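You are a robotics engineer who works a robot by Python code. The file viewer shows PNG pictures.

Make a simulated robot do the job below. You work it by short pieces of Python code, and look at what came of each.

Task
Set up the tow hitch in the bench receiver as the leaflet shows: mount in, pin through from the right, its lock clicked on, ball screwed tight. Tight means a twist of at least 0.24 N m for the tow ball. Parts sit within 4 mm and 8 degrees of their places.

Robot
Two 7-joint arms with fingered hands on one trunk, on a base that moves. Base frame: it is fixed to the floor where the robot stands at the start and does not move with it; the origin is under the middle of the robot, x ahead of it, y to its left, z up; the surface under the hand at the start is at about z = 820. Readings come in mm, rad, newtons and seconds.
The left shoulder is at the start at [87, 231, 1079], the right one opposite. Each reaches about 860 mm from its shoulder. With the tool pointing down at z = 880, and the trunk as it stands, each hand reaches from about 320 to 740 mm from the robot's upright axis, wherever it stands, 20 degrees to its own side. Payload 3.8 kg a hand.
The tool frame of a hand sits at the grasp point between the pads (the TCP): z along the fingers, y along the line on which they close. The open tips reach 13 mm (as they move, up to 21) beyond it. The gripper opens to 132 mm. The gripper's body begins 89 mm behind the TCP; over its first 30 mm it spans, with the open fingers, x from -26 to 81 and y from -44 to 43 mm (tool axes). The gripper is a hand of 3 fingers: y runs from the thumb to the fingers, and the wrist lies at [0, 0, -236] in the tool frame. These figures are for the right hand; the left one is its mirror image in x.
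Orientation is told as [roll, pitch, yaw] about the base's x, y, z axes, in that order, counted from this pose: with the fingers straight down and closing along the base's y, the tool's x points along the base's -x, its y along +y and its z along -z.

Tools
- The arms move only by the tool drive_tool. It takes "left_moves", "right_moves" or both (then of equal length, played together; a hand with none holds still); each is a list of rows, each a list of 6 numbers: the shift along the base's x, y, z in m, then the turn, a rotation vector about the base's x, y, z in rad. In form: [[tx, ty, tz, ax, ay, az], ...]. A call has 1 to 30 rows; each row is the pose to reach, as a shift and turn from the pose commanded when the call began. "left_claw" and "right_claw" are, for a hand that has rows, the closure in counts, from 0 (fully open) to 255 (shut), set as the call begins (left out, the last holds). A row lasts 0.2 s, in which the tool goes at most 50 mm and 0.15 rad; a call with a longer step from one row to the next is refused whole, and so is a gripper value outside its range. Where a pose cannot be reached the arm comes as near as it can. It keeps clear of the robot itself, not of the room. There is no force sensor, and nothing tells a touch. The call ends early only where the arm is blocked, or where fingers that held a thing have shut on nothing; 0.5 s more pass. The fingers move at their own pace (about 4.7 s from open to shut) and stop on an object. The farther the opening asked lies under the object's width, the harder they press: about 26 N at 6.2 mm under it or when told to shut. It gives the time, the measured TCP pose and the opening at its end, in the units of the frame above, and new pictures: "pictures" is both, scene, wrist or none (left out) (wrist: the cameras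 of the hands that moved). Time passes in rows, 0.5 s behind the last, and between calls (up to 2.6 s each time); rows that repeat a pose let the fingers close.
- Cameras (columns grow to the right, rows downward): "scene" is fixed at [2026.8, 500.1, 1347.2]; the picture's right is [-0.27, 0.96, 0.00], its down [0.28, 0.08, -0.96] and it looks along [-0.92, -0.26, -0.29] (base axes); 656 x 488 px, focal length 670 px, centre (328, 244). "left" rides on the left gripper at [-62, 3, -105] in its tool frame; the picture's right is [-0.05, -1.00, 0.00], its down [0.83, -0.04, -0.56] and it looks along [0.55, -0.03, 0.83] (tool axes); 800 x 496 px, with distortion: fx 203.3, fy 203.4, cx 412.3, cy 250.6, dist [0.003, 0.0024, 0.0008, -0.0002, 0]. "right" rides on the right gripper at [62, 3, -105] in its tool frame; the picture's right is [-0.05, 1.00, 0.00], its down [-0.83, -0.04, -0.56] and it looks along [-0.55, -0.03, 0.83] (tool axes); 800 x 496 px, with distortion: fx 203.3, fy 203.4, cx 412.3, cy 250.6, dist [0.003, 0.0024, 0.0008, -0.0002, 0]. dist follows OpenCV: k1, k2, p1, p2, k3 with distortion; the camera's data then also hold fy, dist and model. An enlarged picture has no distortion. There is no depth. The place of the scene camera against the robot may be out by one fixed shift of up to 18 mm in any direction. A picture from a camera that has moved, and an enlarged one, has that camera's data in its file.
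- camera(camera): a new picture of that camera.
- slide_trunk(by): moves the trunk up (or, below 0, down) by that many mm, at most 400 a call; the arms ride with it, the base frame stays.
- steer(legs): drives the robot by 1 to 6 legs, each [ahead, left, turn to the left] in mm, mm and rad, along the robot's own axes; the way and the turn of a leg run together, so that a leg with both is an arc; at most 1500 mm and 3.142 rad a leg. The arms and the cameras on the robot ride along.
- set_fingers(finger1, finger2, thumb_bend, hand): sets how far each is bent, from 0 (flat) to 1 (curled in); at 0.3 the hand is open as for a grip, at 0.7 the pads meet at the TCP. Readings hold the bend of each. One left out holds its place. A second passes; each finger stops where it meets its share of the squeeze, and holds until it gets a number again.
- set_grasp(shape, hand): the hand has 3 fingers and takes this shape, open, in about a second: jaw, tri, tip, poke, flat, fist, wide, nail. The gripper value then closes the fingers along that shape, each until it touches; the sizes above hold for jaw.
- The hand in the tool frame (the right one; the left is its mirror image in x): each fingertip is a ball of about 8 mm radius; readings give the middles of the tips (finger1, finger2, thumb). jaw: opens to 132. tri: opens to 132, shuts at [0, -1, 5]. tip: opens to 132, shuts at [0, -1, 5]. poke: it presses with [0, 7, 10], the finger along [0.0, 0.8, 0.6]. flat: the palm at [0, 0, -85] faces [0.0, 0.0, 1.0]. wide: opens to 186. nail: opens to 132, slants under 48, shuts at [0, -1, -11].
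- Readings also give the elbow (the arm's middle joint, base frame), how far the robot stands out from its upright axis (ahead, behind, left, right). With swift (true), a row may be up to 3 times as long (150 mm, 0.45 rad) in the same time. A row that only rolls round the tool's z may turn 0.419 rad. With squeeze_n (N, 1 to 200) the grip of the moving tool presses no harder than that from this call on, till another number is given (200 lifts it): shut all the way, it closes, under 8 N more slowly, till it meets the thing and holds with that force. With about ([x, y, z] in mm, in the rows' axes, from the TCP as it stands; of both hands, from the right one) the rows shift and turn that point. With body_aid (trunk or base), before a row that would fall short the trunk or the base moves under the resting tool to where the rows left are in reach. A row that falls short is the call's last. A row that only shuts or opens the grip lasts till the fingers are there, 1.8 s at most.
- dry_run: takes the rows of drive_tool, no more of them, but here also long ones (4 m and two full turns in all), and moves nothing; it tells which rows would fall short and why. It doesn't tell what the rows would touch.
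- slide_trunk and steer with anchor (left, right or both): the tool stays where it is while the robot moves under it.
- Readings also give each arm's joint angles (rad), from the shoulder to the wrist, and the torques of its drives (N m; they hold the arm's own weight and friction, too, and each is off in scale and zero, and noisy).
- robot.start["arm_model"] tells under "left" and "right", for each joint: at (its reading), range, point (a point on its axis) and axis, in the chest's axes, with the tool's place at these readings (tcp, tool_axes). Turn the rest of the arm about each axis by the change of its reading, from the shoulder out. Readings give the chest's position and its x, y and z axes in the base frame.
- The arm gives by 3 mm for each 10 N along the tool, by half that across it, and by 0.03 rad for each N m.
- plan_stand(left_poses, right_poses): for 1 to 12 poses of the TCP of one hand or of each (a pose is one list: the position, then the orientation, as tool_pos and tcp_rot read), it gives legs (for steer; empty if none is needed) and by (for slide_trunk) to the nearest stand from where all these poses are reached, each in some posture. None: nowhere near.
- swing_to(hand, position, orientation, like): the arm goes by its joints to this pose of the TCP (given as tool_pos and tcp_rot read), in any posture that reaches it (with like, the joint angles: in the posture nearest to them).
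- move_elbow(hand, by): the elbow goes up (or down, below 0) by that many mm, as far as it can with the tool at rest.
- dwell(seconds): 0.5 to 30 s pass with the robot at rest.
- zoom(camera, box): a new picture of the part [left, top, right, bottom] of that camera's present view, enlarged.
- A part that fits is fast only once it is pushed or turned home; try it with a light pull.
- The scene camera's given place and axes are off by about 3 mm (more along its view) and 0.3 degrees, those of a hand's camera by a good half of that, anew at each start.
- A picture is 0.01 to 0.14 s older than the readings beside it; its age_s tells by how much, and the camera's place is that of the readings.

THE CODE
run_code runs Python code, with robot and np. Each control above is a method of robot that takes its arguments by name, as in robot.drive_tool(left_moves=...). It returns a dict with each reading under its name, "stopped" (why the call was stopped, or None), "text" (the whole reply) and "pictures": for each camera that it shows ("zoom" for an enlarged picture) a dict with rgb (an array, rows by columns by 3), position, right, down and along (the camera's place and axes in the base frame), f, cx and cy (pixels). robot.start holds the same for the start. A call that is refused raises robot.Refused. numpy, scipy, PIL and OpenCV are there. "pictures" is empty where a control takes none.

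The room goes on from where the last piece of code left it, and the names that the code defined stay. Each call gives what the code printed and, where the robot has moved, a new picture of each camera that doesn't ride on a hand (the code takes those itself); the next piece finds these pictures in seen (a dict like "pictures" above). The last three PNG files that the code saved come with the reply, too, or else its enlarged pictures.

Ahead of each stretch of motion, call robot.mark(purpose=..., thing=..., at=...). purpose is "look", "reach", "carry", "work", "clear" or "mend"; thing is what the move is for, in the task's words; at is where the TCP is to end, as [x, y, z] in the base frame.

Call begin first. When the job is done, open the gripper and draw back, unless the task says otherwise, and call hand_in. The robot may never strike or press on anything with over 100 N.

Request:
begin()

```text
The code runs in /workdir/runs/start0.
clock: 0.0
left_tool_pos: [261.2, 158.0, 1187.5]
left_tcp_rot: [0.002, 0.0, 0.001]
left_gripper_width: 132.0
left_shape: jaw
left_bend: [0.3, 0.3, 0.3]
left_fingertips: [[-11.7, 73.6, 4.8], [11.8, 74.1, 4.6], [0.2, -74.9, 4.4]]
left_joint angles: [2.731, 1.278, -1.021, 1.97, -0.557, 2.011, 0.086]
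left_joint torques: [6.86, -1.94, 2.84, -3.04, 0.09, -0.06, 0.1]
left_elbow: [265.8, 415.5, 1273.0]
right_tool_pos: [433.1, -67.5, 1089.3]
right_tcp_rot: [-0.001, -0.001, 0.0]
right_gripper_width: 132.0
right_shape: jaw
right_bend: [0.3, 0.3, 0.3]
right_fingertips: [[12.8, 74.4, 4.9], [-11.7, 73.9, 5.4], [0.0, -75.5, 4.8]]
right_joint angles: [2.299, 0.894, -0.955, 1.682, 1.99, -2.011, -0.11]
right_joint torques: [11.14, 2.57, 7.95, -2.38, -0.06, 0.01, 0.17]
right_elbow: [375.0, -327.3, 1188.3]
trunk travel left (down, up): [-360.0, 121.0]
robot x, y, heading: [-1.2, -2.2, -0.001]
stands out: [478.0, 280.0, 489.0, 397.0]
chest position: [44.7, 0.7, 1059.2]
chest axes: [[0.8815, 0.0, -0.4722], [0.0, 1.0, 0.0], [0.4722, 0.0, 0.8815]]
at 0 s; pictures: scene
```

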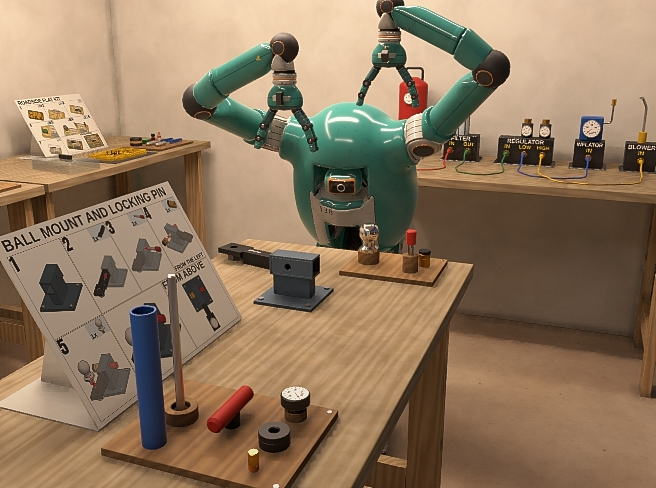

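```python
from PIL import Image
import cv2
def save(p,name):
    Image.fromarray(p['rgb']).save(name)
z=robot.zoom(camera='scene',box=[0,170,250,440]); save(z['pictures']['zoom'],'z1.png')
print({k:v for k,v in z['pictures']['zoom'].items() if k!='rgb'}, z['pictures']['zoom']['rgb'].shape)
l=robot.camera(camera='left'); save(l['pictures']['left'],'l.png')
r=robot.camera(camera='right'); save(r['pictures']['right'],'r.png')
print({k:v for k,v in r['pictures']['right'].items() if k!='rgb'})
print(robot.start.keys()); print(robot.start['arm_model'])
```

```text
{'position': array([2026.8,  500.1, 1347.2]), 'right': array([-0.2717,  0.9624,  0.    ]), 'down': array([ 0.2806,  0.0792, -0.9565]), 'along': array([-0.9206, -0.2599, -0.2916]), 'f': 1211.7, 'cx': 592.8, 'cy': 133.7, 'age_s': 0.027} (488, 656, 3)
{'position': array([ 371.2,  -65.9, 1193.8]), 'right': array([5.190e-02, 9.986e-01, 9.000e-04]), 'down': array([ 0.8319, -0.0438,  0.5532]), 'along': array([ 0.5524, -0.0279, -0.8331]), 'f': 203.3, 'cx': 412.3, 'cy': 250.6, 'fy': 203.4, 'dist': array([ 0.003 ,  0.0024,  0.0008, -0.0002,  0.    ]), 'model': 'radial', 'age_s': 0.019}
dict_keys(['stopped', 'text', 'clock', 'left_tool_pos', 'left_tcp_rot', 'left_gripper_width', 'left_shape', 'left_bend', 'left_fingertips', 'left_joint angles', 'left_joint torques', 'left_elbow', 'right_tool_pos', 'right_tcp_rot', 'right_gripper_width', 'right_shape', 'right_bend', 'right_fingertips', 'right_joint angles', 'right_joint torques', 'right_elbow', 'trunk travel left (down, up)', 'robot x, y, heading', 'stands out', 'chest position', 'chest axes', 'pictures', 'arm_model'])
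{'left': {'at': [2.73092, 1.27793, -1.02032, 1.97048, -0.55711, 2.00992, 0.08535], 'range': [[-1.15192, 2.96706], [-0.40143, 2.56563], [-2.56563, 2.56563], [0.03491, 2.51327], [-2.86234, 2.86234], [-2.00713, 2.00713], [-3.00197, 3.00197]], 'point': [[20.0, 173.9, 0.0], [28.1, 231.4, 37.4], [49.7, 293.3, 108.4], [94.2, 417.1, 294.2], [72.5, 340.5, 354.3], [18.1, 158.0, 422.8], [44.1, 158.0, 374.3]], 'axis': [[0.0, -0.9553, -0.2955], [-0.9168, -0.118, 0.3814], [-0.2231, -0.641, -0.7345], [0.9546, -0.2962, -0.0315], [0.2686, 0.9018, -0.3386], [0.8783, -0.0849, 0.4705], [-0.4722, 0.0002, 0.8815]], 'slides': [False, False, False, False, False, False, False], 'tcp': [129.7, 158.0, 214.4], 'tool_axes': [[-0.8815, -0.0003, -0.4722], [-0.0002, 1.0, -0.0003], [0.4722, -0.0002, -0.8815]]}, 'right': {'at': [2.29912, 0.89291, -0.95417, 1.68267, 1.98933, -2.0101, -0.10926], 'range': [[-1.15192, 2.96706], [-0.40143, 2.56563], [-2.56563, 2.56563], [0.03491, 2.51327], [-2.86234, 2.86234], [-2.00713, 2.00713], [-3.00197, 3.00197]], 'point': [[20.0, -173.9, 0.0], [35.2, -232.9, 32.5], [95.1, -268.7, 99.4], [233.4, -326.8, 270.6], [240.7, -249.2, 332.8], [217.7, -67.2, 418.1], [243.7, -67.2, 369.7]], 'axis': [[0.0, -0.9553, 0.2955], [0.6657, -0.2205, -0.7129], [0.6189, -0.3707, 0.6925], [-0.7842, -0.3418, 0.5179], [-0.1135, 0.8995, 0.4218], [0.8761, -0.1096, 0.4695], [0.4723, 0.0002, -0.8814]], 'slides': [False, False, False, False, False, False, False], 'tcp': [329.3, -67.1, 209.8], 'tool_axes': [[-0.8814, 0.0006, -0.4723], [0.0004, 1.0, 0.0005], [0.4723, 0.0002, -0.8814]]}}
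at 0 s; pictures: z1.png, l.png, r.png
```

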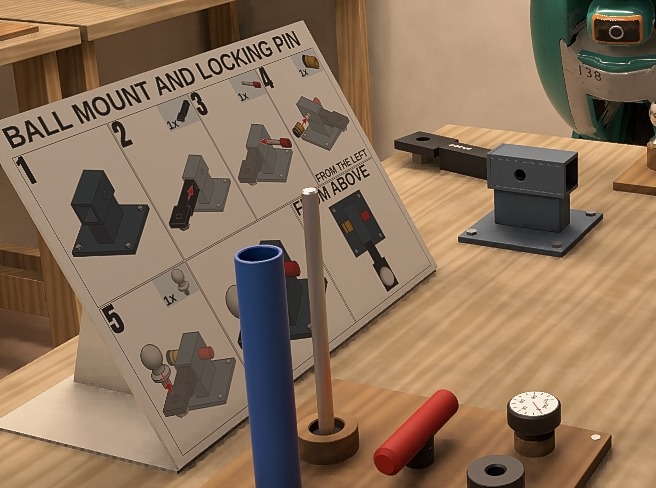

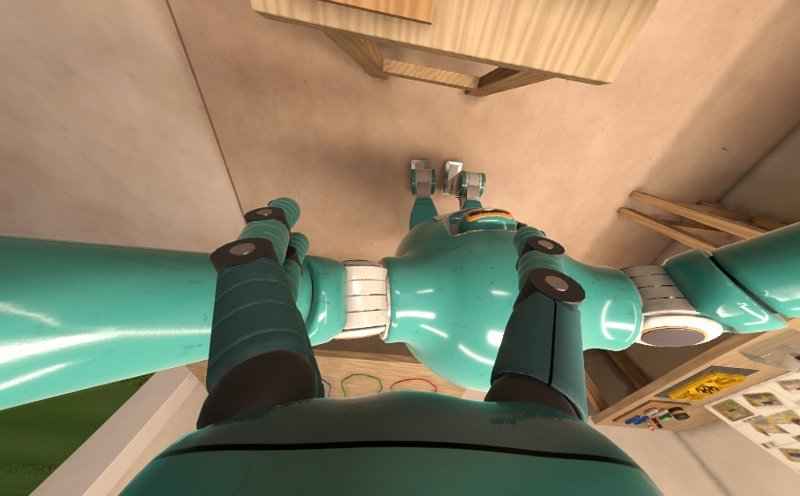

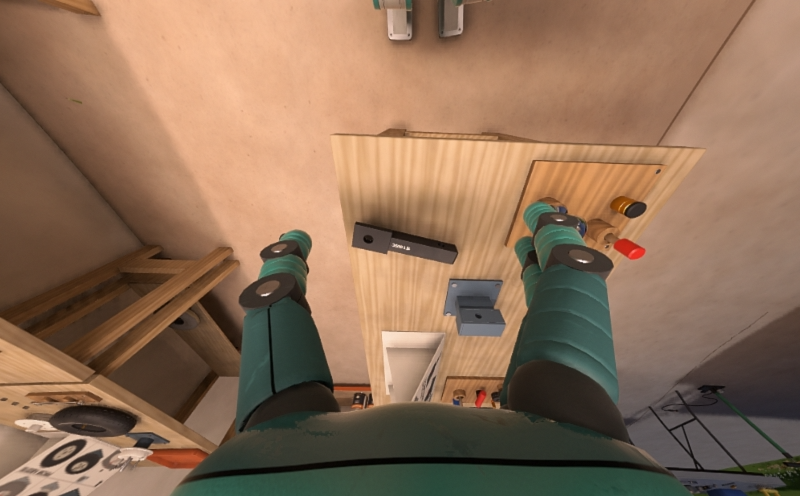

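```python
def zz(cam,box,name=None,up=1):
    z=robot.zoom(camera=cam,box=box)['pictures']['zoom']
    if name:
        im=Image.fromarray(z['rgb'])
        if up!=1: im=im.resize((int(im.width*up),int(im.height*up)),Image.LANCZOS)
        im.save(name)
    return z
zz('scene',[0,215,130,325],'z1.png',1.5)
zz('scene',[95,185,215,285],'z2.png',1.5)
zz('scene',[50,300,190,420],'z3.png',1.5)
```

```text
at 0 s; pictures: z1.png, z2.png, z3.png
```

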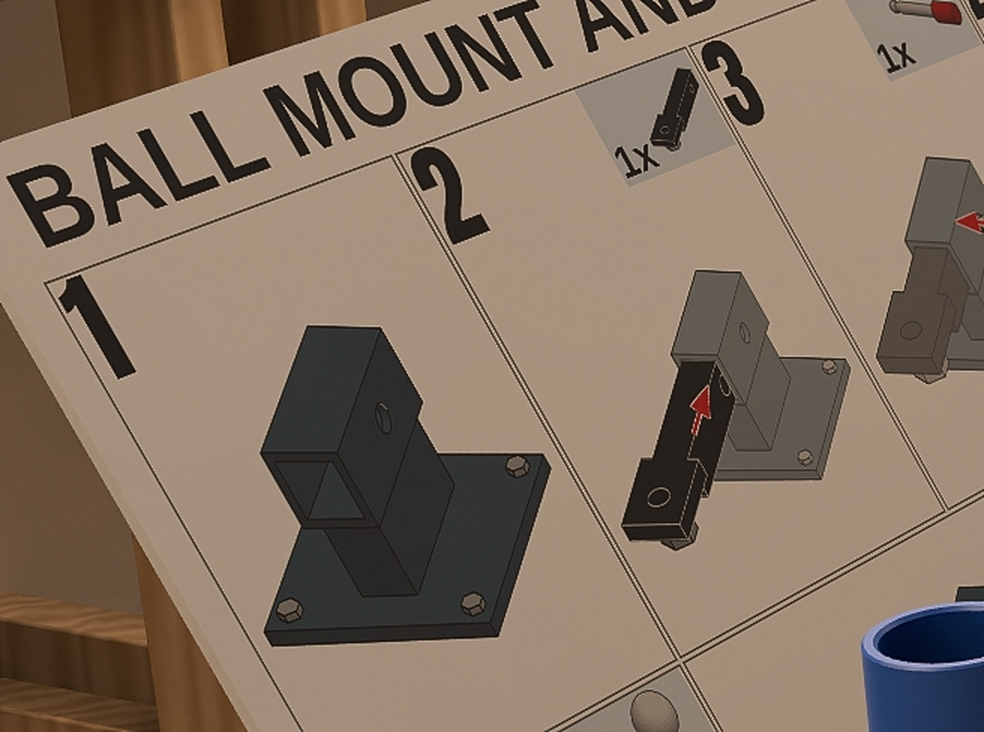

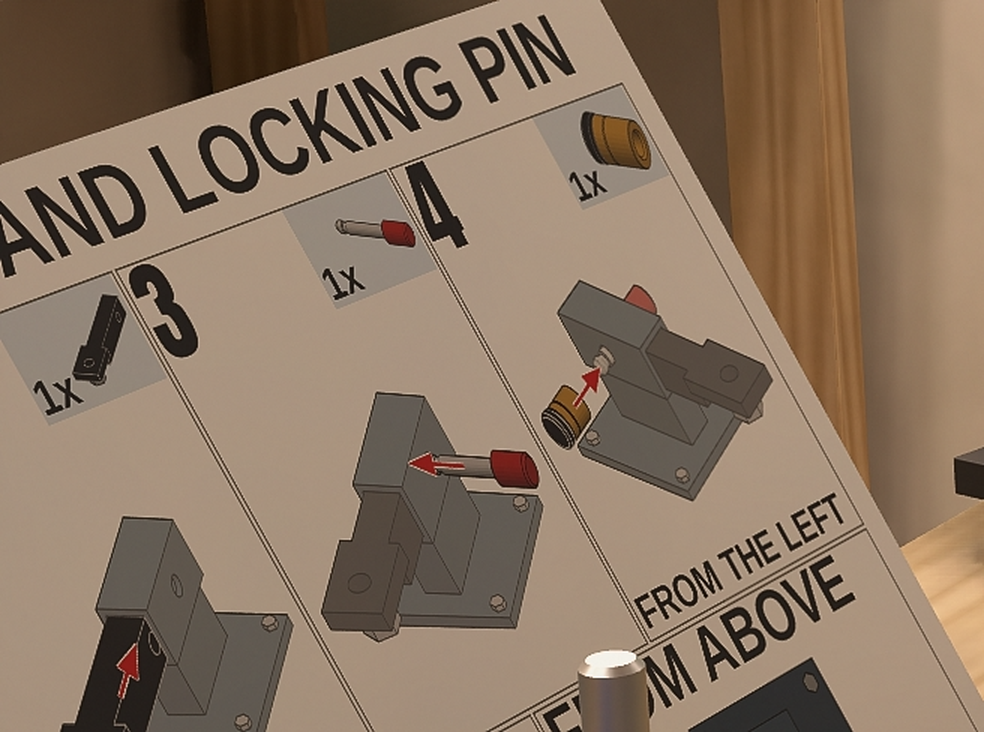

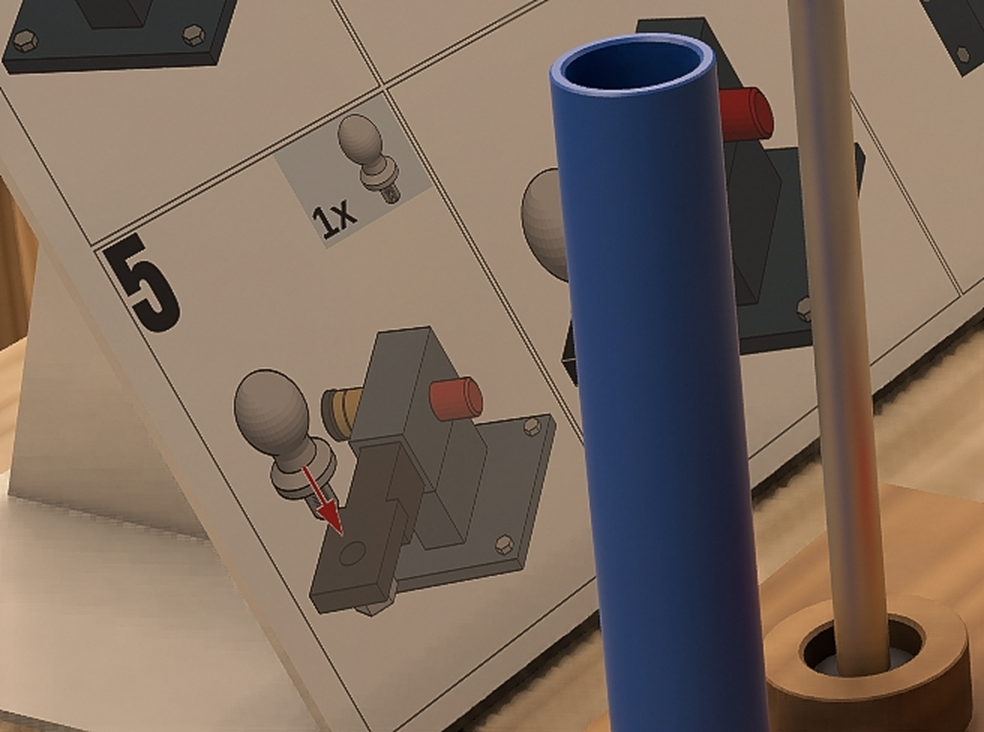

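```python
zz('scene',[145,255,250,345],'z1.png',1.5)
a=zz('scene',[210,225,340,320],'z2.png',1.5)
b=zz('scene',[335,210,455,295],'z3.png',1.5)
```

```text
at 0 s; pictures: z1.png, z2.png, z3.png
```

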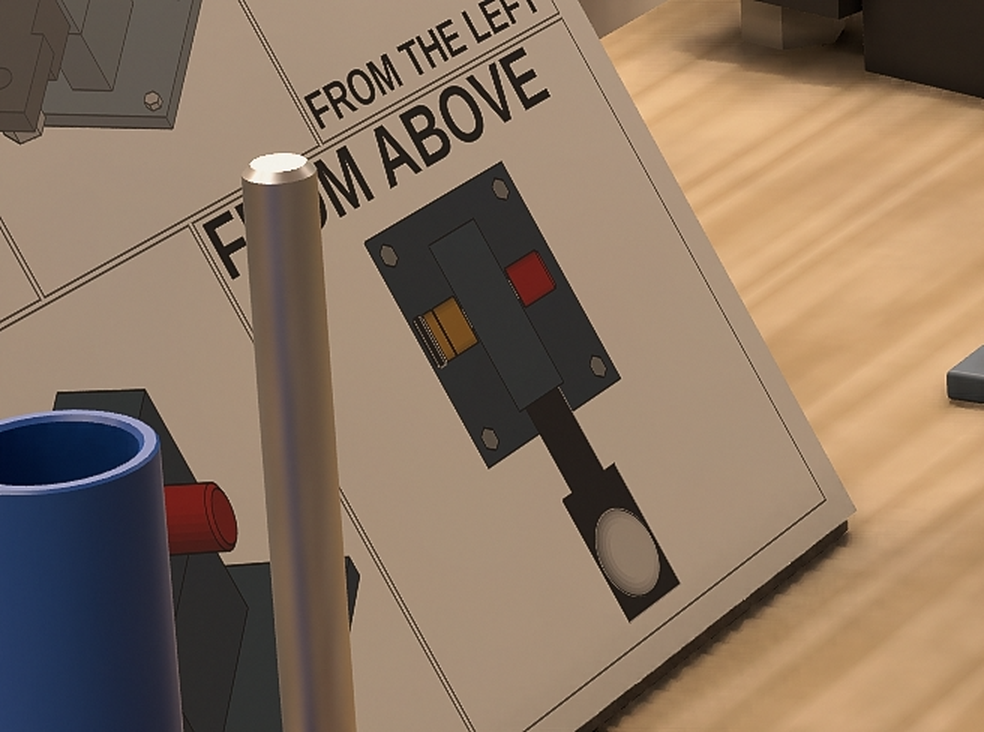

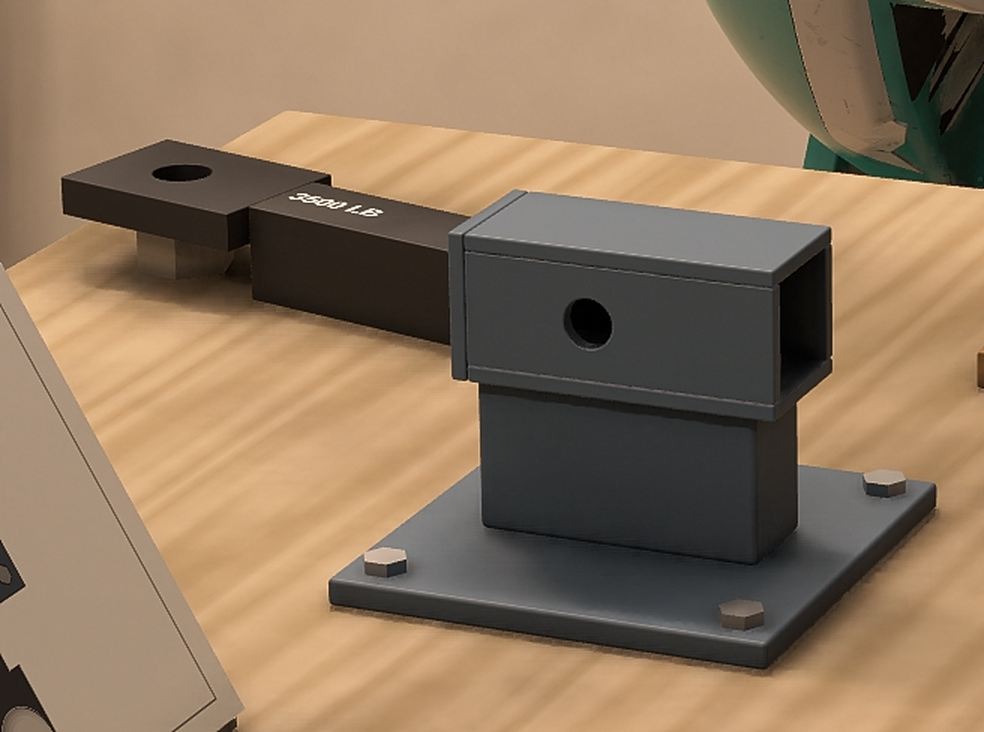

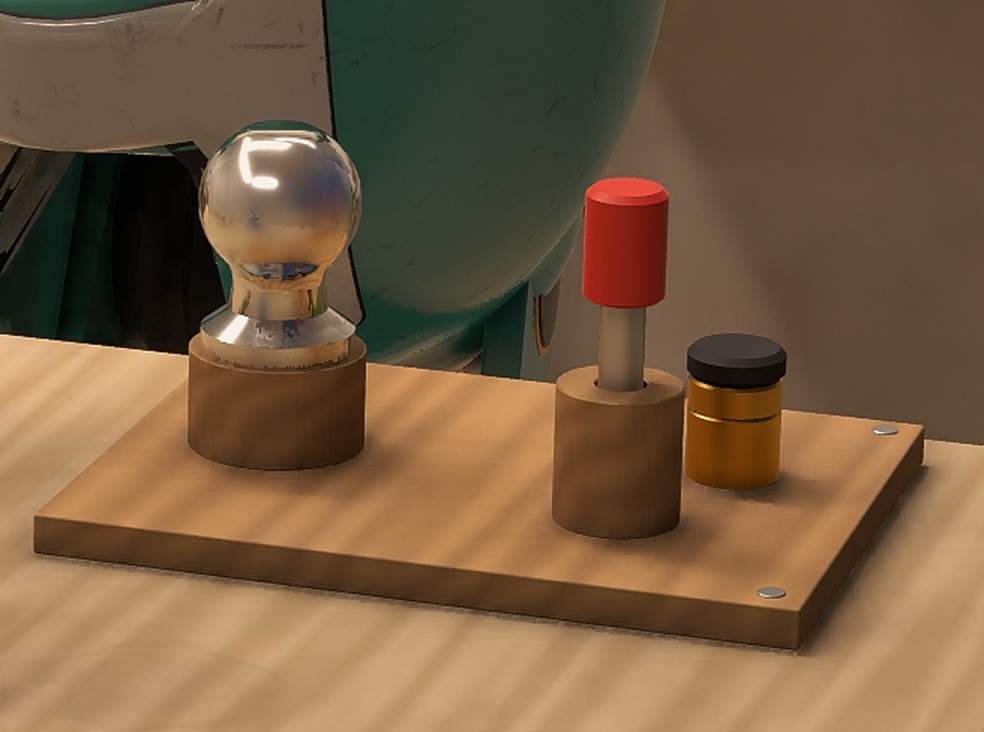

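```python
S_rec=a; S_parts=b
R0=r['pictures']['right']
R0_mount=zz('right',[340,195,470,290],'z1.png')
R0_rec=zz('right',[425,265,525,345],'z2.png')
R0_parts=zz('right',[500,145,680,275],'z3.png')
print(R0_mount['rgb'].shape)
for p in (R0_mount,R0_rec,R0_parts,S_rec,S_parts): print({k:v for k,v in p.items() if k!='rgb'})
```

```text
(499, 800, 3)
{'position': array([ 371.2,  -65.9, 1193.8]), 'right': array([5.190e-02, 9.986e-01, 9.000e-04]), 'down': array([ 0.8319, -0.0438,  0.5532]), 'along': array([ 0.5524, -0.0279, -0.8331]), 'f': 1068.7, 'cx': 438.2, 'cy': 292.2, 'age_s': 0.019}
{'position': array([ 371.2,  -65.9, 1193.8]), 'right': array([5.190e-02, 9.986e-01, 9.000e-04]), 'down': array([ 0.8319, -0.0438,  0.5532]), 'along': array([ 0.5524, -0.0279, -0.8331]), 'f': 1271.5, 'cx': 8.2, 'cy': -89.8, 'age_s': 0.019}
{'position': array([ 371.2,  -65.9, 1193.8]), 'right': array([5.190e-02, 9.986e-01, 9.000e-04]), 'down': array([ 0.8319, -0.0438,  0.5532]), 'along': array([ 0.5524, -0.0279, -0.8331]), 'f': 781.3, 'cx': -277.1, 'cy': 405.5, 'age_s': 0.019}
{'position': array([2026.8,  500.1, 1347.2]), 'right': array([-0.2717,  0.9624,  0.    ]), 'down': array([ 0.2806,  0.0792, -0.9565]), 'along': array([-0.9206, -0.2599, -0.2916]), 'f': 3382.9, 'cx': 595.4, 'cy': 100.2, 'age_s': 0.027}
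{'position': array([2026.8,  500.1, 1347.2]), 'right': array([-0.2717,  0.9624,  0.    ]), 'down': array([ 0.2806,  0.0792, -0.9565]), 'along': array([-0.9206, -0.2599, -0.2916]), 'f': 3664.8, 'cx': -38.3, 'cy': 197.5, 'age_s': 0.027}
at 0 s; pictures: z1.png, z2.png, z3.png
```

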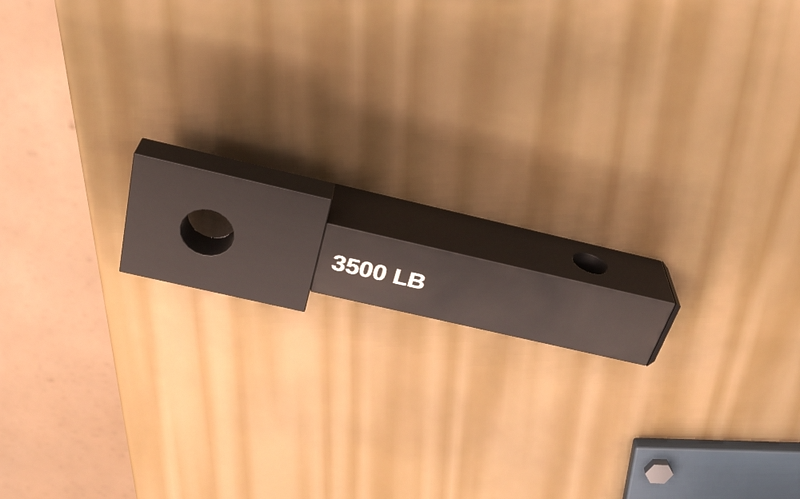

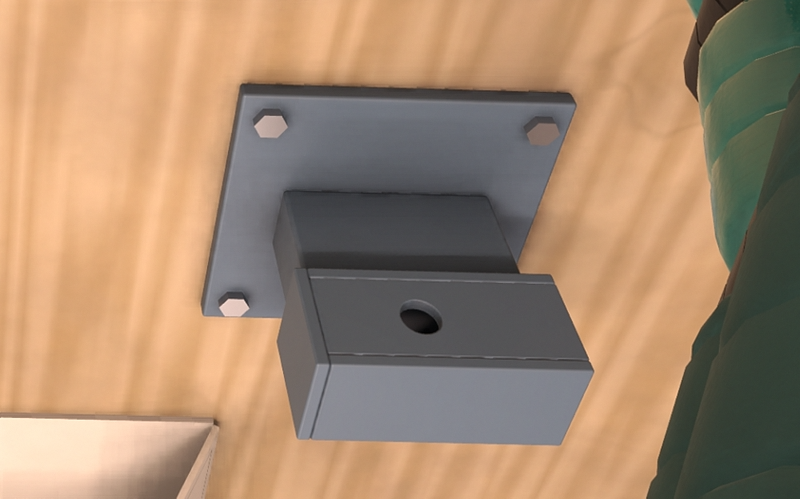

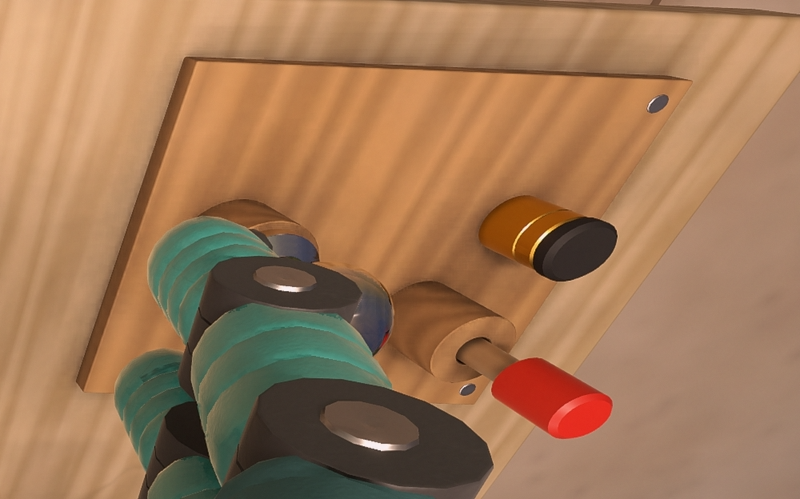

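```python
np.set_printoptions(precision=2,suppress=True)
def ray(p,u,v):
    x=(u-p['cx'])/p['f']; y=(v-p['cy'])/p.get('fy',p['f'])
    if 'dist' in p:
        K=np.array([[p['f'],0,p['cx']],[0,p['fy'],p['cy']],[0,0,1]])
        x,y=cv2.undistortPoints(np.array([[[u,v]]],float),K,np.array(p['dist']))[0,0]
    d=x*np.array(p['right'])+y*np.array(p['down'])+np.array(p['along'])
    return np.array(p['position'],float),d/np.linalg.norm(d)
def onz(p,u,v,z):
    o,d=ray(p,u,v); return o+d*(z-o[2])/d[2]
def onplane(p,u,v,p0,n):
    o,d=ray(p,u,v); return o+d*np.dot(np.array(p0)-o,n)/np.dot(d,n)
def tri(*rs):
    A=np.zeros((3,3));b=np.zeros(3)
    for o,d in rs:
        M=np.eye(3)-np.outer(d,d);A+=M;b+=M@o
    X=np.linalg.solve(A,b)
    return X,[round(float(np.linalg.norm(np.cross(X-o,d))),2) for o,d in rs]
def proj(p,X):
    X=np.atleast_2d(X)-p['position']
    c=np.stack([X@p['right'],X@p['down'],X@p['along']],1)
    return np.stack([c[:,0]/c[:,2]*p['f']+p['cx'],c[:,1]/c[:,2]*p.get('fy',p['f'])+p['cy']],1)
pairs={
'bolt +x -y':(R0_rec,(234,305),S_rec,(385,555)),
'bolt -x +y':(R0_rec,(544,133),S_rec,(884,477)),
'top -x+y':(R0_rec,(594,368),S_rec,(831,227)),
'top +x+y':(R0_rec,(562,445),S_rec,(773,272)),
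'top -x-y':(R0_rec,(317,361),S_rec,(514,190)),
'top +x-y':(R0_rec,(298,439),S_rec,(450,232)),
'tongue -x-y':(R0_mount,(135,153),S_rec,(166,139)),
'tongue +x-y':(R0_mount,(120,271),S_rec,(61,178)),
'tongue +x+y':(R0_mount,(305,311),S_rec,(226,215)),
'tongue -x+y':(R0_mount,(331,198),S_rec,(331,175)),
'tongue hole':(R0_mount,(206.5,232),S_rec,(182,173)),
'pin top':(R0_parts,(582,416),S_parts,(627,188)),
'lock top':(R0_parts,(580,251),S_parts,(737,346)),
'nail':(R0_parts,(658,103),S_parts,(885,429)),
'nail2':(R0_parts,(468,390),S_parts,(771,592)),
'board -x+y':(R0_parts,(692,81),S_parts,(924,426)),
'board +x-y':(R0_parts,(84,391),S_parts,(34,516)),
}
for k,(p,a_,q,b_) in pairs.items():
    print(k,*tri(ray(p,*a_),ray(q,b_[0]/1.5,b_[1]/1.5)))
S_hands=zz('scene',[240,60,440,170],'z1.png',1.5)
```

```text
bolt +x -y [814.41  10.17 835.27] [2.68, 2.68]
bolt -x +y [721.59 125.38 835.15] [3.46, 3.46]
top -x+y [751.19 118.59 918.66] [3.52, 3.52]
top +x+y [793.99 115.25 919.17] [3.26, 3.26]
top -x-y [740.88  22.74 919.02] [3.0, 3.0]
top +x-y [783.41  19.38 919.64] [3.1, 3.1]
tongue -x-y [ 529.95 -177.31  856.85] [2.25, 2.25]
tongue +x-y [ 578.04 -193.29  856.33] [2.19, 2.19]
tongue +x+y [ 599.93 -126.38  855.97] [2.44, 2.44]
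tongue -x+y [ 551.31 -110.58  856.14] [3.01, 3.01]
tongue hole [ 562.8  -157.72  856.48] [2.61, 2.61]
pin top [570.39 282.23 930.29] [4.11, 4.11]
lock top [523.2  308.18 872.24] [4.5, 4.5]
nail [471.27 346.69 834.4 ] [3.99, 3.99]
nail2 [620.73 332.97 834.96] [3.64, 3.64]
board -x+y [462.82 357.2  833.45] [4.11, 4.11]
board +x-y [609.75 123.16 834.41] [3.69, 3.69]
at 0 s; pictures: z1.png
```

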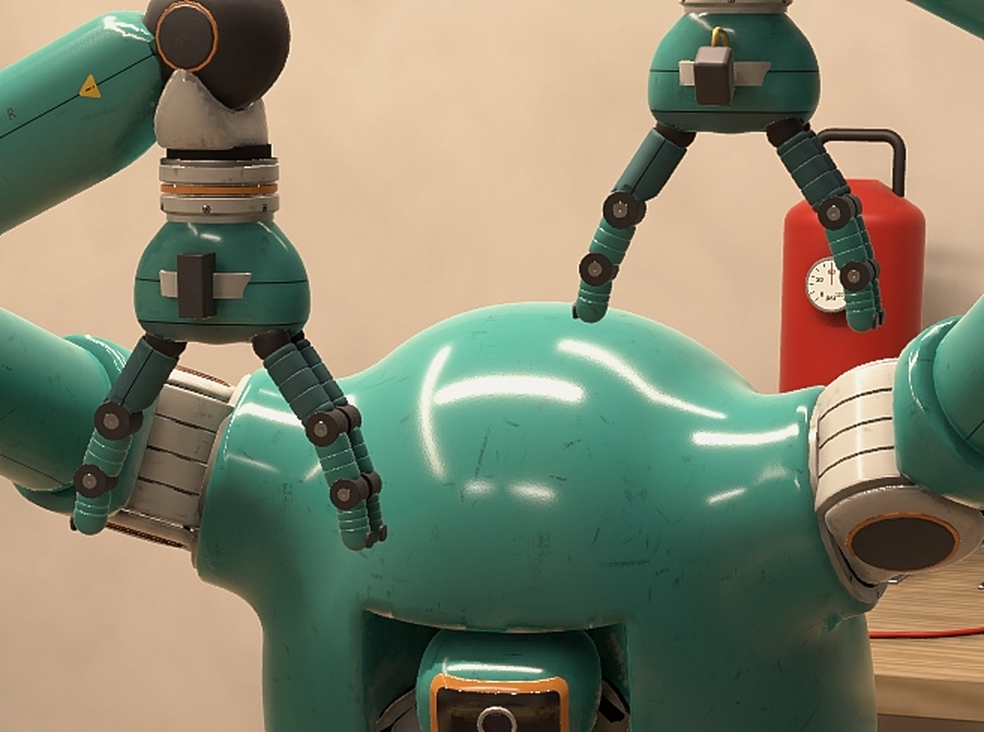

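```python
from scipy.spatial.transform import Rotation as Rot, Slerp
R00=np.diag([-1.,1,-1])
def Rof(rpy): return Rot.from_euler('xyz',rpy).as_matrix()@R00
def rpyof(R): return Rot.from_matrix(R@R00.T).as_euler('xyz')
def pose(st,h): return np.array(st[h+'_tool_pos'],float),Rof(st[h+'_tcp_rot'])
def tips(st,h):
    p,R=pose(st,h); return p+np.array(st[h+'_fingertips'])@R.T
st=robot.start
def overlay(p,pts,name,up=1.5,rad=None,lines=None):
    im=cv2.resize(p['rgb'],None,fx=up,fy=up,interpolation=cv2.INTER_CUBIC).copy()
    for X in pts:
        u=(proj(p,X)[0]+0.5)*up-0.5
        if not np.all(np.abs(u)<1e4): continue
        rr=2 if rad is None else rad*p['f']/np.dot(X-p['position'],p['along'])*up
        cv2.circle(im,(int(u[0]*16),int(u[1]*16)),int(abs(rr)*16),(255,255,0),1,cv2.LINE_AA,4)
    for L in (lines or []):
        u=(proj(p,np.array(L))+0.5)*up-0.5
        cv2.polylines(im,[(u*16).astype(np.int32)],False,(0,255,0),1,cv2.LINE_AA,4)
    Image.fromarray(im).save(name)
A=zz('scene',[245,105,330,165]); B=zz('scene',[345,60,430,120])
overlay(A,tips(st,'right'),'z1.png',rad=8); overlay(B,tips(st,'left'),'z2.png',rad=8)
print(proj(A,tips(st,'right'))*1.5,proj(B,tips(st,'left'))*1.5,A['f'])
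```

```text
[[784.94 529.03]
 [749.24 548.34]
 [117.56 507.73]] [[780.54 552.96]
 [798.87 542.62]
 [144.83 531.17]] 5173.8
at 0 s; pictures: z1.png, z2.png
```

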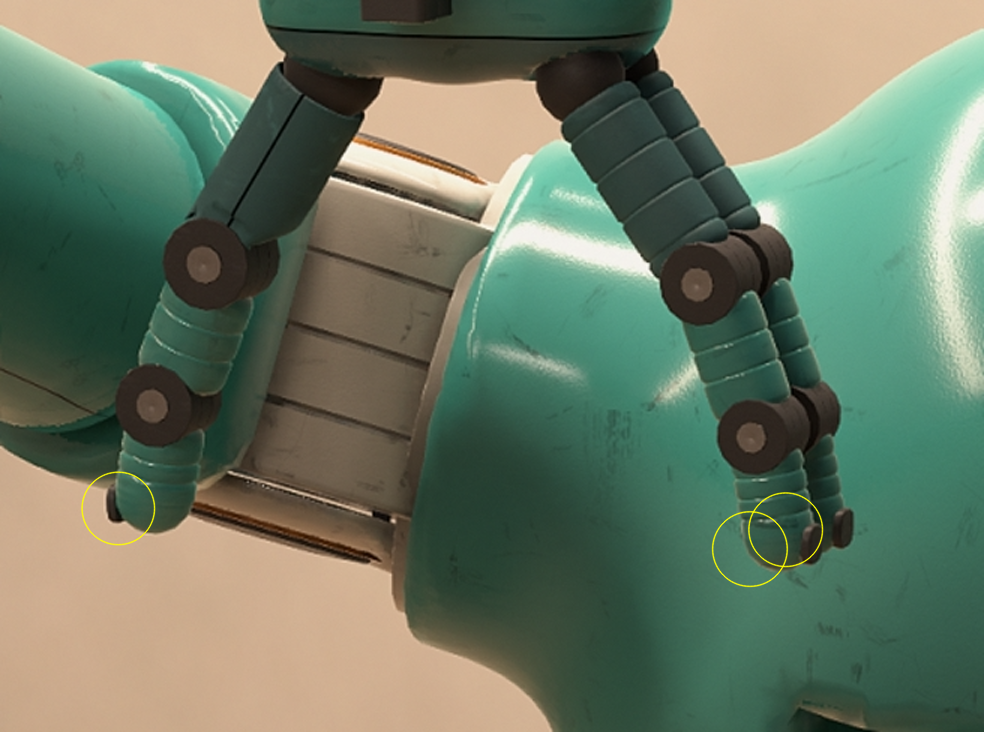

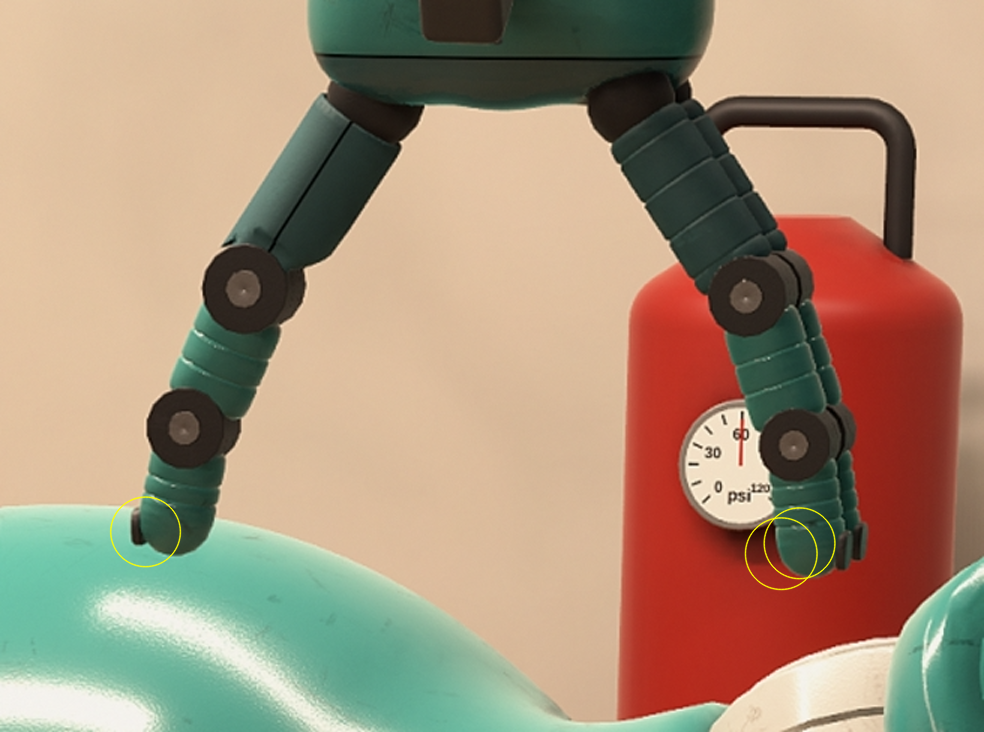

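```python
from scipy.optimize import least_squares
def corr(p,c,Rtool=None):
    # c: shift(3), rot(3); in base axes for scene, in tool axes for the hand cameras
    q=dict(p); M=np.eye(3) if Rtool is None else Rtool
    dR=Rot.from_rotvec(M@c[3:]).as_matrix()
    q['position']=np.array(p['position'])+M@c[:3]
    for k in('right','down','along'): q[k]=dR@np.array(p[k])
    return q
tipobs=[(A,tips(st,'right')[2],(156,494)),(A,tips(st,'right')[1],(780,534)),(B,tips(st,'left')[2],(177,518)),(B,tips(st,'left')[0],(811,541))]
keys=list(pairs)
def res(x):
    cs,cr=x[:6],x[6:12]; out=list(cs/[10,10,10,.005,.005,.005])+list(cr/[1.7,1.7,1.7,.003,.003,.003])
    for p,X,u in tipobs:
        out+=list((proj(corr(p,cs),X)[0]-np.array(u)/1.5)/2.0)
    for k in keys:
        p,a_,q,b_=pairs[k]
        o1,d1=ray(corr(p,cr,R00),*a_); o2,d2=ray(corr(q,cs),b_[0]/1.5,b_[1]/1.5)
        n=np.cross(d1,d2); n/=np.linalg.norm(n); out.append(np.dot(o1-o2,n)/0.6)
    return np.array(out)
sol=least_squares(res,np.zeros(12),x_scale=[1,1,1,.001,.001,.001]*2); print(sol.x[:3],sol.x[3:6]*57.3,sol.x[6:9],sol.x[9:]*57.3,sol.fun)
CS,CR=sol.x[:6],sol.x[6:]
P={}
for k,(p,a_,q,b_) in pairs.items():
    P[k],e=tri(ray(corr(p,CR,R00),*a_),ray(corr(q,CS),b_[0]/1.5,b_[1]/1.5)); print(k,P[k],e)
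```

```text
[ 6.25  0.27 -0.05] [ 0.02 -0.07  0.19] [ 0.18  0.07 -1.87] [-0.01 -0.    0.  ] [ 0.62  0.03 -0.    0.06 -0.24  0.68  0.11  0.04 -1.1  -0.04 -0.01  0.01
 -0.91 -0.31  0.95 -0.09 -0.07  0.19  0.01 -0.19  0.24  0.37 -0.07  0.26
 -0.02 -0.98  0.67 -0.09  0.49 -0.41 -0.43 -0.47 -1.52  0.3   0.92 -0.1
  0.61]
bolt +x -y [821.18   8.7  832.74] [0.07, 0.07]
bolt -x +y [726.   123.98 833.01] [0.11, 0.11]
top -x+y [756.42 117.43 916.95] [0.02, 0.02]
top +x+y [799.89 114.29 917.5 ] [0.08, 0.08]
top -x-y [747.77  21.41 916.74] [0.01, 0.01]
top +x-y [790.95  18.21 917.48] [0.3, 0.3]
tongue -x-y [ 533.94 -181.86  852.29] [0.2, 0.2]
tongue +x-y [ 582.85 -197.79  851.99] [0.03, 0.03]
tongue +x+y [ 605.04 -129.85  852.02] [0.15, 0.15]
tongue -x+y [ 555.6  -114.07  852.05] [0.12, 0.12]
tongue hole [ 567.36 -161.8   852.19] [0.13, 0.13]
pin top [571.39 279.62 929.55] [0.14, 0.14]
lock top [524.31 305.65 871.35] [0.46, 0.46]
nail [472.3  344.08 833.51] [0.09, 0.09]
nail2 [622.28 330.97 833.81] [0.28, 0.28]
board -x+y [463.82 354.55 832.61] [0.03, 0.03]
board +x-y [612.97 121.36 832.2 ] [0.18, 0.18]
at 0 s; pictures: none, as the robot has not moved
```

```python
Rm=corr(R0_mount,CR,R00); Rr=corr(R0_rec,CR,R00); Rp=corr(R0_parts,CR,R00); Sr=corr(S_rec,CS); Sp=corr(S_parts,CS)
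pts={'s1':(327,224),'s2':(311,291),'s3':(673,302),'s4':(648,365),'t1':(135,153),'t2':(120,271),'t3':(305,311),'t4':(331,198),'hole':(206.5,232)}
M={k:onz(Rm,*v,852) for k,v in pts.items()}
ax=(M['s3']+M['s4'])/2-(M['t1']+M['t2'])/2; print(np.linalg.norm(ax)); ax/=np.linalg.norm(ax); print(ax,np.degrees(np.arctan2(ax[1],ax[0])))
n=np.array([ax[1],-ax[0],0]); o=M['hole']
for k in M: print(k,M[k],(M[k]-o)@ax,(M[k]-o)@n)
for k,v in {'pinhole':(590,262),'phl':(573,259),'phr':(607,266),'bot':(662,261),'bot2':(336,184),'tip':(680,306)}.items():
    X=onplane(Rm,*v,o-16*n,n); print(k,X,(X-o)@ax)
# receiver
ra=(P['top -x+y']+P['top +x+y']-P['top -x-y']-P['top +x-y']); ra[2]=0; ra/=np.linalg.norm(ra); rn=np.array([ra[1],-ra[0],0]); ro=(P['top -x+y']+P['top +x+y'])/2
print('rec',ra,np.degrees(np.arctan2(ra[1],ra[0])),ro)
def rel(X): return np.array([(X-ro)@ra,(X-ro)@rn,X[2]])
print('hole near',rel(onplane(Rr,421,317,ro-21.8*rn,rn)))
for k,v in {'hole far':(588,324),'l':(564,322),'r':(612,326),'t':(588,297.5),'b':(588,351),'botcorner':(773,421)}.items(): print(k,rel(onplane(Sr,v[0]/1.5,v[1]/1.5,ro+21.8*rn,rn)))
for k,v in {'m1':(780,285),'m2':(826,248),'m3':(826,359),'m4':(780,402)}.items(): print(k,rel(onplane(Sr,v[0]/1.5,v[1]/1.5,ro,ra)))
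def prof(p,c,rows,up=1.5):
    nn=np.array(p['position'])-c; nn[2]=0; nn/=np.linalg.norm(nn)
    for k,(u1,v1,u2,v2) in rows.items():
        a=onplane(p,u1/up,v1/up,c,nn); b=onplane(p,u2/up,v2/up,c,nn); print(k,'d',np.linalg.norm(a-b).round(1),(a+b)/2)
prof(Sp,P['pin top'],{'head top':(585,195,669,197),'head bot':(583,294,666,296),'shaft':(600,340,645,341),'holder top':(556,384,684,387),'holder bot':(553,514,680,518)})
prof(Sp,P['lock top'],{'cap':(687,352,787,355),'capbot':(687,372,787,375),'body':(687,440,781,442),'bot':(686,472,780,475)})
bc=onz(Sp,276/1.5,440/1.5,832.5); print(bc)
prof(Sp,bc,{'ball':(199,200,361,202),'ballv':(280,120,280,282),'neck':(232,295,326,297),'flange':(201,325,356,328),'flangebot':(201,345,356,348),'holder':(189,346,366,349)})
zz('scene',[350,218,390,270],'z1.png',1.5); zz('scene',[395,224,440,278],'z2.png',1.5)
```

```text
209.69043421246272
[0.31 0.95 0.  ] 71.92635367233954
s1 [ 566.47 -116.85  852.  ] 42.57575498143414 -15.006328319677783
s2 [ 595.77 -126.27  852.  ] 42.713278073780835 15.770785648074037
s3 [608.28  13.54 852.  ] 179.49739800921455 -15.71782845502069
s4 [638.67   5.58 852.  ] 181.3573621741578 15.644686740866518
t1 [ 533.98 -181.76  852.  ] -29.20966995841201 -25.759630739147546
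t2 [ 582.85 -197.82  852.  ] -29.316438283140972 25.68648902499349
t3 [ 604.97 -129.71  852.  ] 42.295135208855754 25.584330816929747
t4 [ 555.68 -114.2   852.  ] 41.74767438402893 -26.08873859888699
hole [ 567.53 -161.98  852.  ] 0.0 0.0
pinhole [598.   -17.05 836.53] 147.23052296529954
phl [595.77 -23.89 837.29] 140.03810637475914
phr [600.21 -10.26 836.56] 154.36879266102196
bot [608.31  14.55 821.91] 180.46382441905786
bot2 [ 565.77 -115.81  821.85] 43.347631004773014
tip [608.73  15.85 854.26] 181.83714407644592
rec [0.09 1.   0.  ] 84.76833885657074 [778.16 115.86 917.23]
hole near [-55.37 -21.8  897.1 ]
hole far [-54.51  21.8  895.93]
l [-61.72  21.8  895.61]
r [-47.32  21.8  896.24]
t [-54.36  21.8  903.58]
b [-54.66  21.8  888.1 ]
botcorner [  0.02  21.8  874.96]
m1 [  0.    16.15 912.  ]
m2 [ -0.   -17.07 912.35]
m3 [  0.   -16.73 880.09]
m4 [  0.    16.73 878.71]
head top d 23.1 [571.37 279.79 927.35]
head bot d 23.0 [571.32 280.13 898.65]
shaft d 12.5 [571.33 280.06 885.35]
holder top d 35.6 [571.36 279.82 872.11]
holder bot d 35.6 [571.3  280.22 833.41]
cap d 28.4 [524.25 306.06 869.43]
capbot d 28.5 [524.22 306.31 863.41]
body d 26.8 [524.22 306.31 842.96]
bot d 26.9 [524.21 306.43 833.07]
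[529.07 172.44 832.5 ]
ball d 47.0 [529.11 172.29 905.74]
ballv d 49.0 [529.1  172.31 905.63]
neck d 27.4 [529.06 172.52 876.87]
flange d 45.3 [529.05 172.53 867.53]
flangebot d 45.3 [529.03 172.63 861.39]
holder d 51.8 [529.09 172.35 861.08]
at 0 s; pictures: z1.png, z2.png
```

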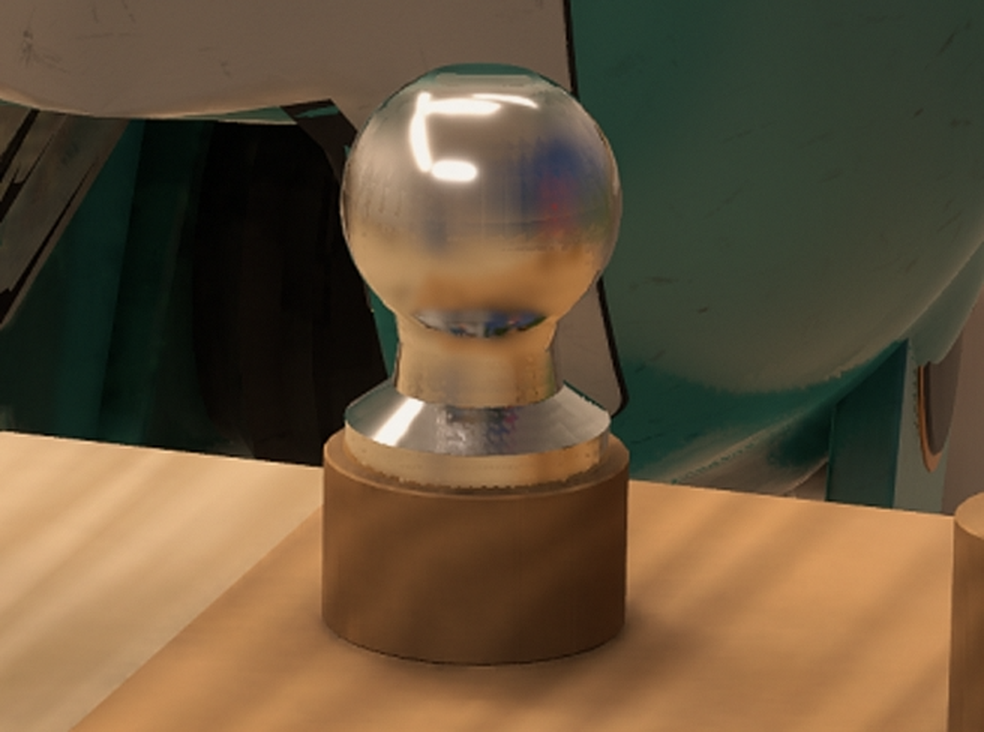

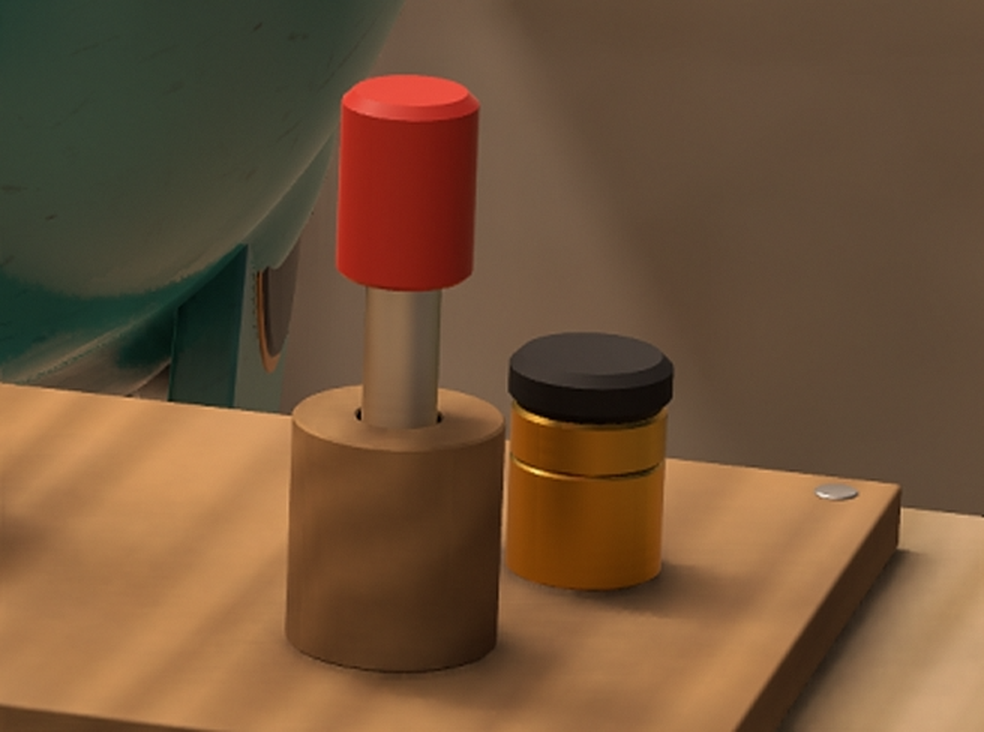

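```python
S0=corr(robot.start['pictures']['scene'],CS); R0c=corr(R0,CR,R00)
for k,v in {'bench corner':(473,264),'bench front':(358,487),'leaf br':(242,321),'leaf bl':(99,430),'leaf back':(0,405),'board2 a':(338,410),'board2 b':(101,451),'board2 c':(183,380),'blue':(154,442),'gauge':(295,415)}.items(): print(k,onz(S0,*v,820))
for k,v in {'c1':(331,134),'c2':(706,149),'e':(370,380),'leaf1':(382,331),'leaf2':(444,333)}.items(): print(k,onz(R0c,*v,820))
for k,v in {'foot':(400,39),'foot2':(451,36),'leg':(393,129),'leg2':(495,135)}.items(): print(k,onz(R0c,*v,0))
L0=l['pictures']['left']
for k,v in {'leg':(385,78),'leg2':(468,93),'foot':(420,160)}.items(): print(k,onz(L0,*v,0))
zz('scene',[170,0,520,280],'z1.png',1.5)
zz('right',[350,310,520,420],'z2.png')
zz('scene',[300,240,600,487],'z3.png',1.5)
```

```text
bench corner [440.96 414.14 820.  ]
bench front [1349.01  343.11  820.  ]
leaf br [917.77   6.71 820.  ]
leaf bl [1327.07  -37.16  820.  ]
leaf back [1309.26 -220.16  820.  ]
board2 a [1183.13  272.74  820.  ]
board2 b [1370.2    -4.95  820.  ]
board2 c [1163.61    8.07  820.  ]
blue [1332.03   52.46  820.  ]
gauge [1213.8   215.78  820.  ]
c1 [ 389.01 -196.91  820.  ]
c2 [444.64 414.53 820.  ]
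e [1203.27 -270.37  820.  ]
leaf1 [ 904.34 -184.2   820.  ]
leaf2 [924.19   1.99 820.  ]
foot [ 104.93 -101.73    0.  ]
foot2 [107.27 109.8    0.  ]
leg [ 422.57 -164.7     0.  ]
leg2 [476.19 354.33   0.  ]
leg [463.61 305.07   0.  ]
leg2 [ 427.23 -110.36    0.  ]
foot [103.89 108.03   0.  ]
at 0 s; pictures: z1.png, z2.png, z3.png
```

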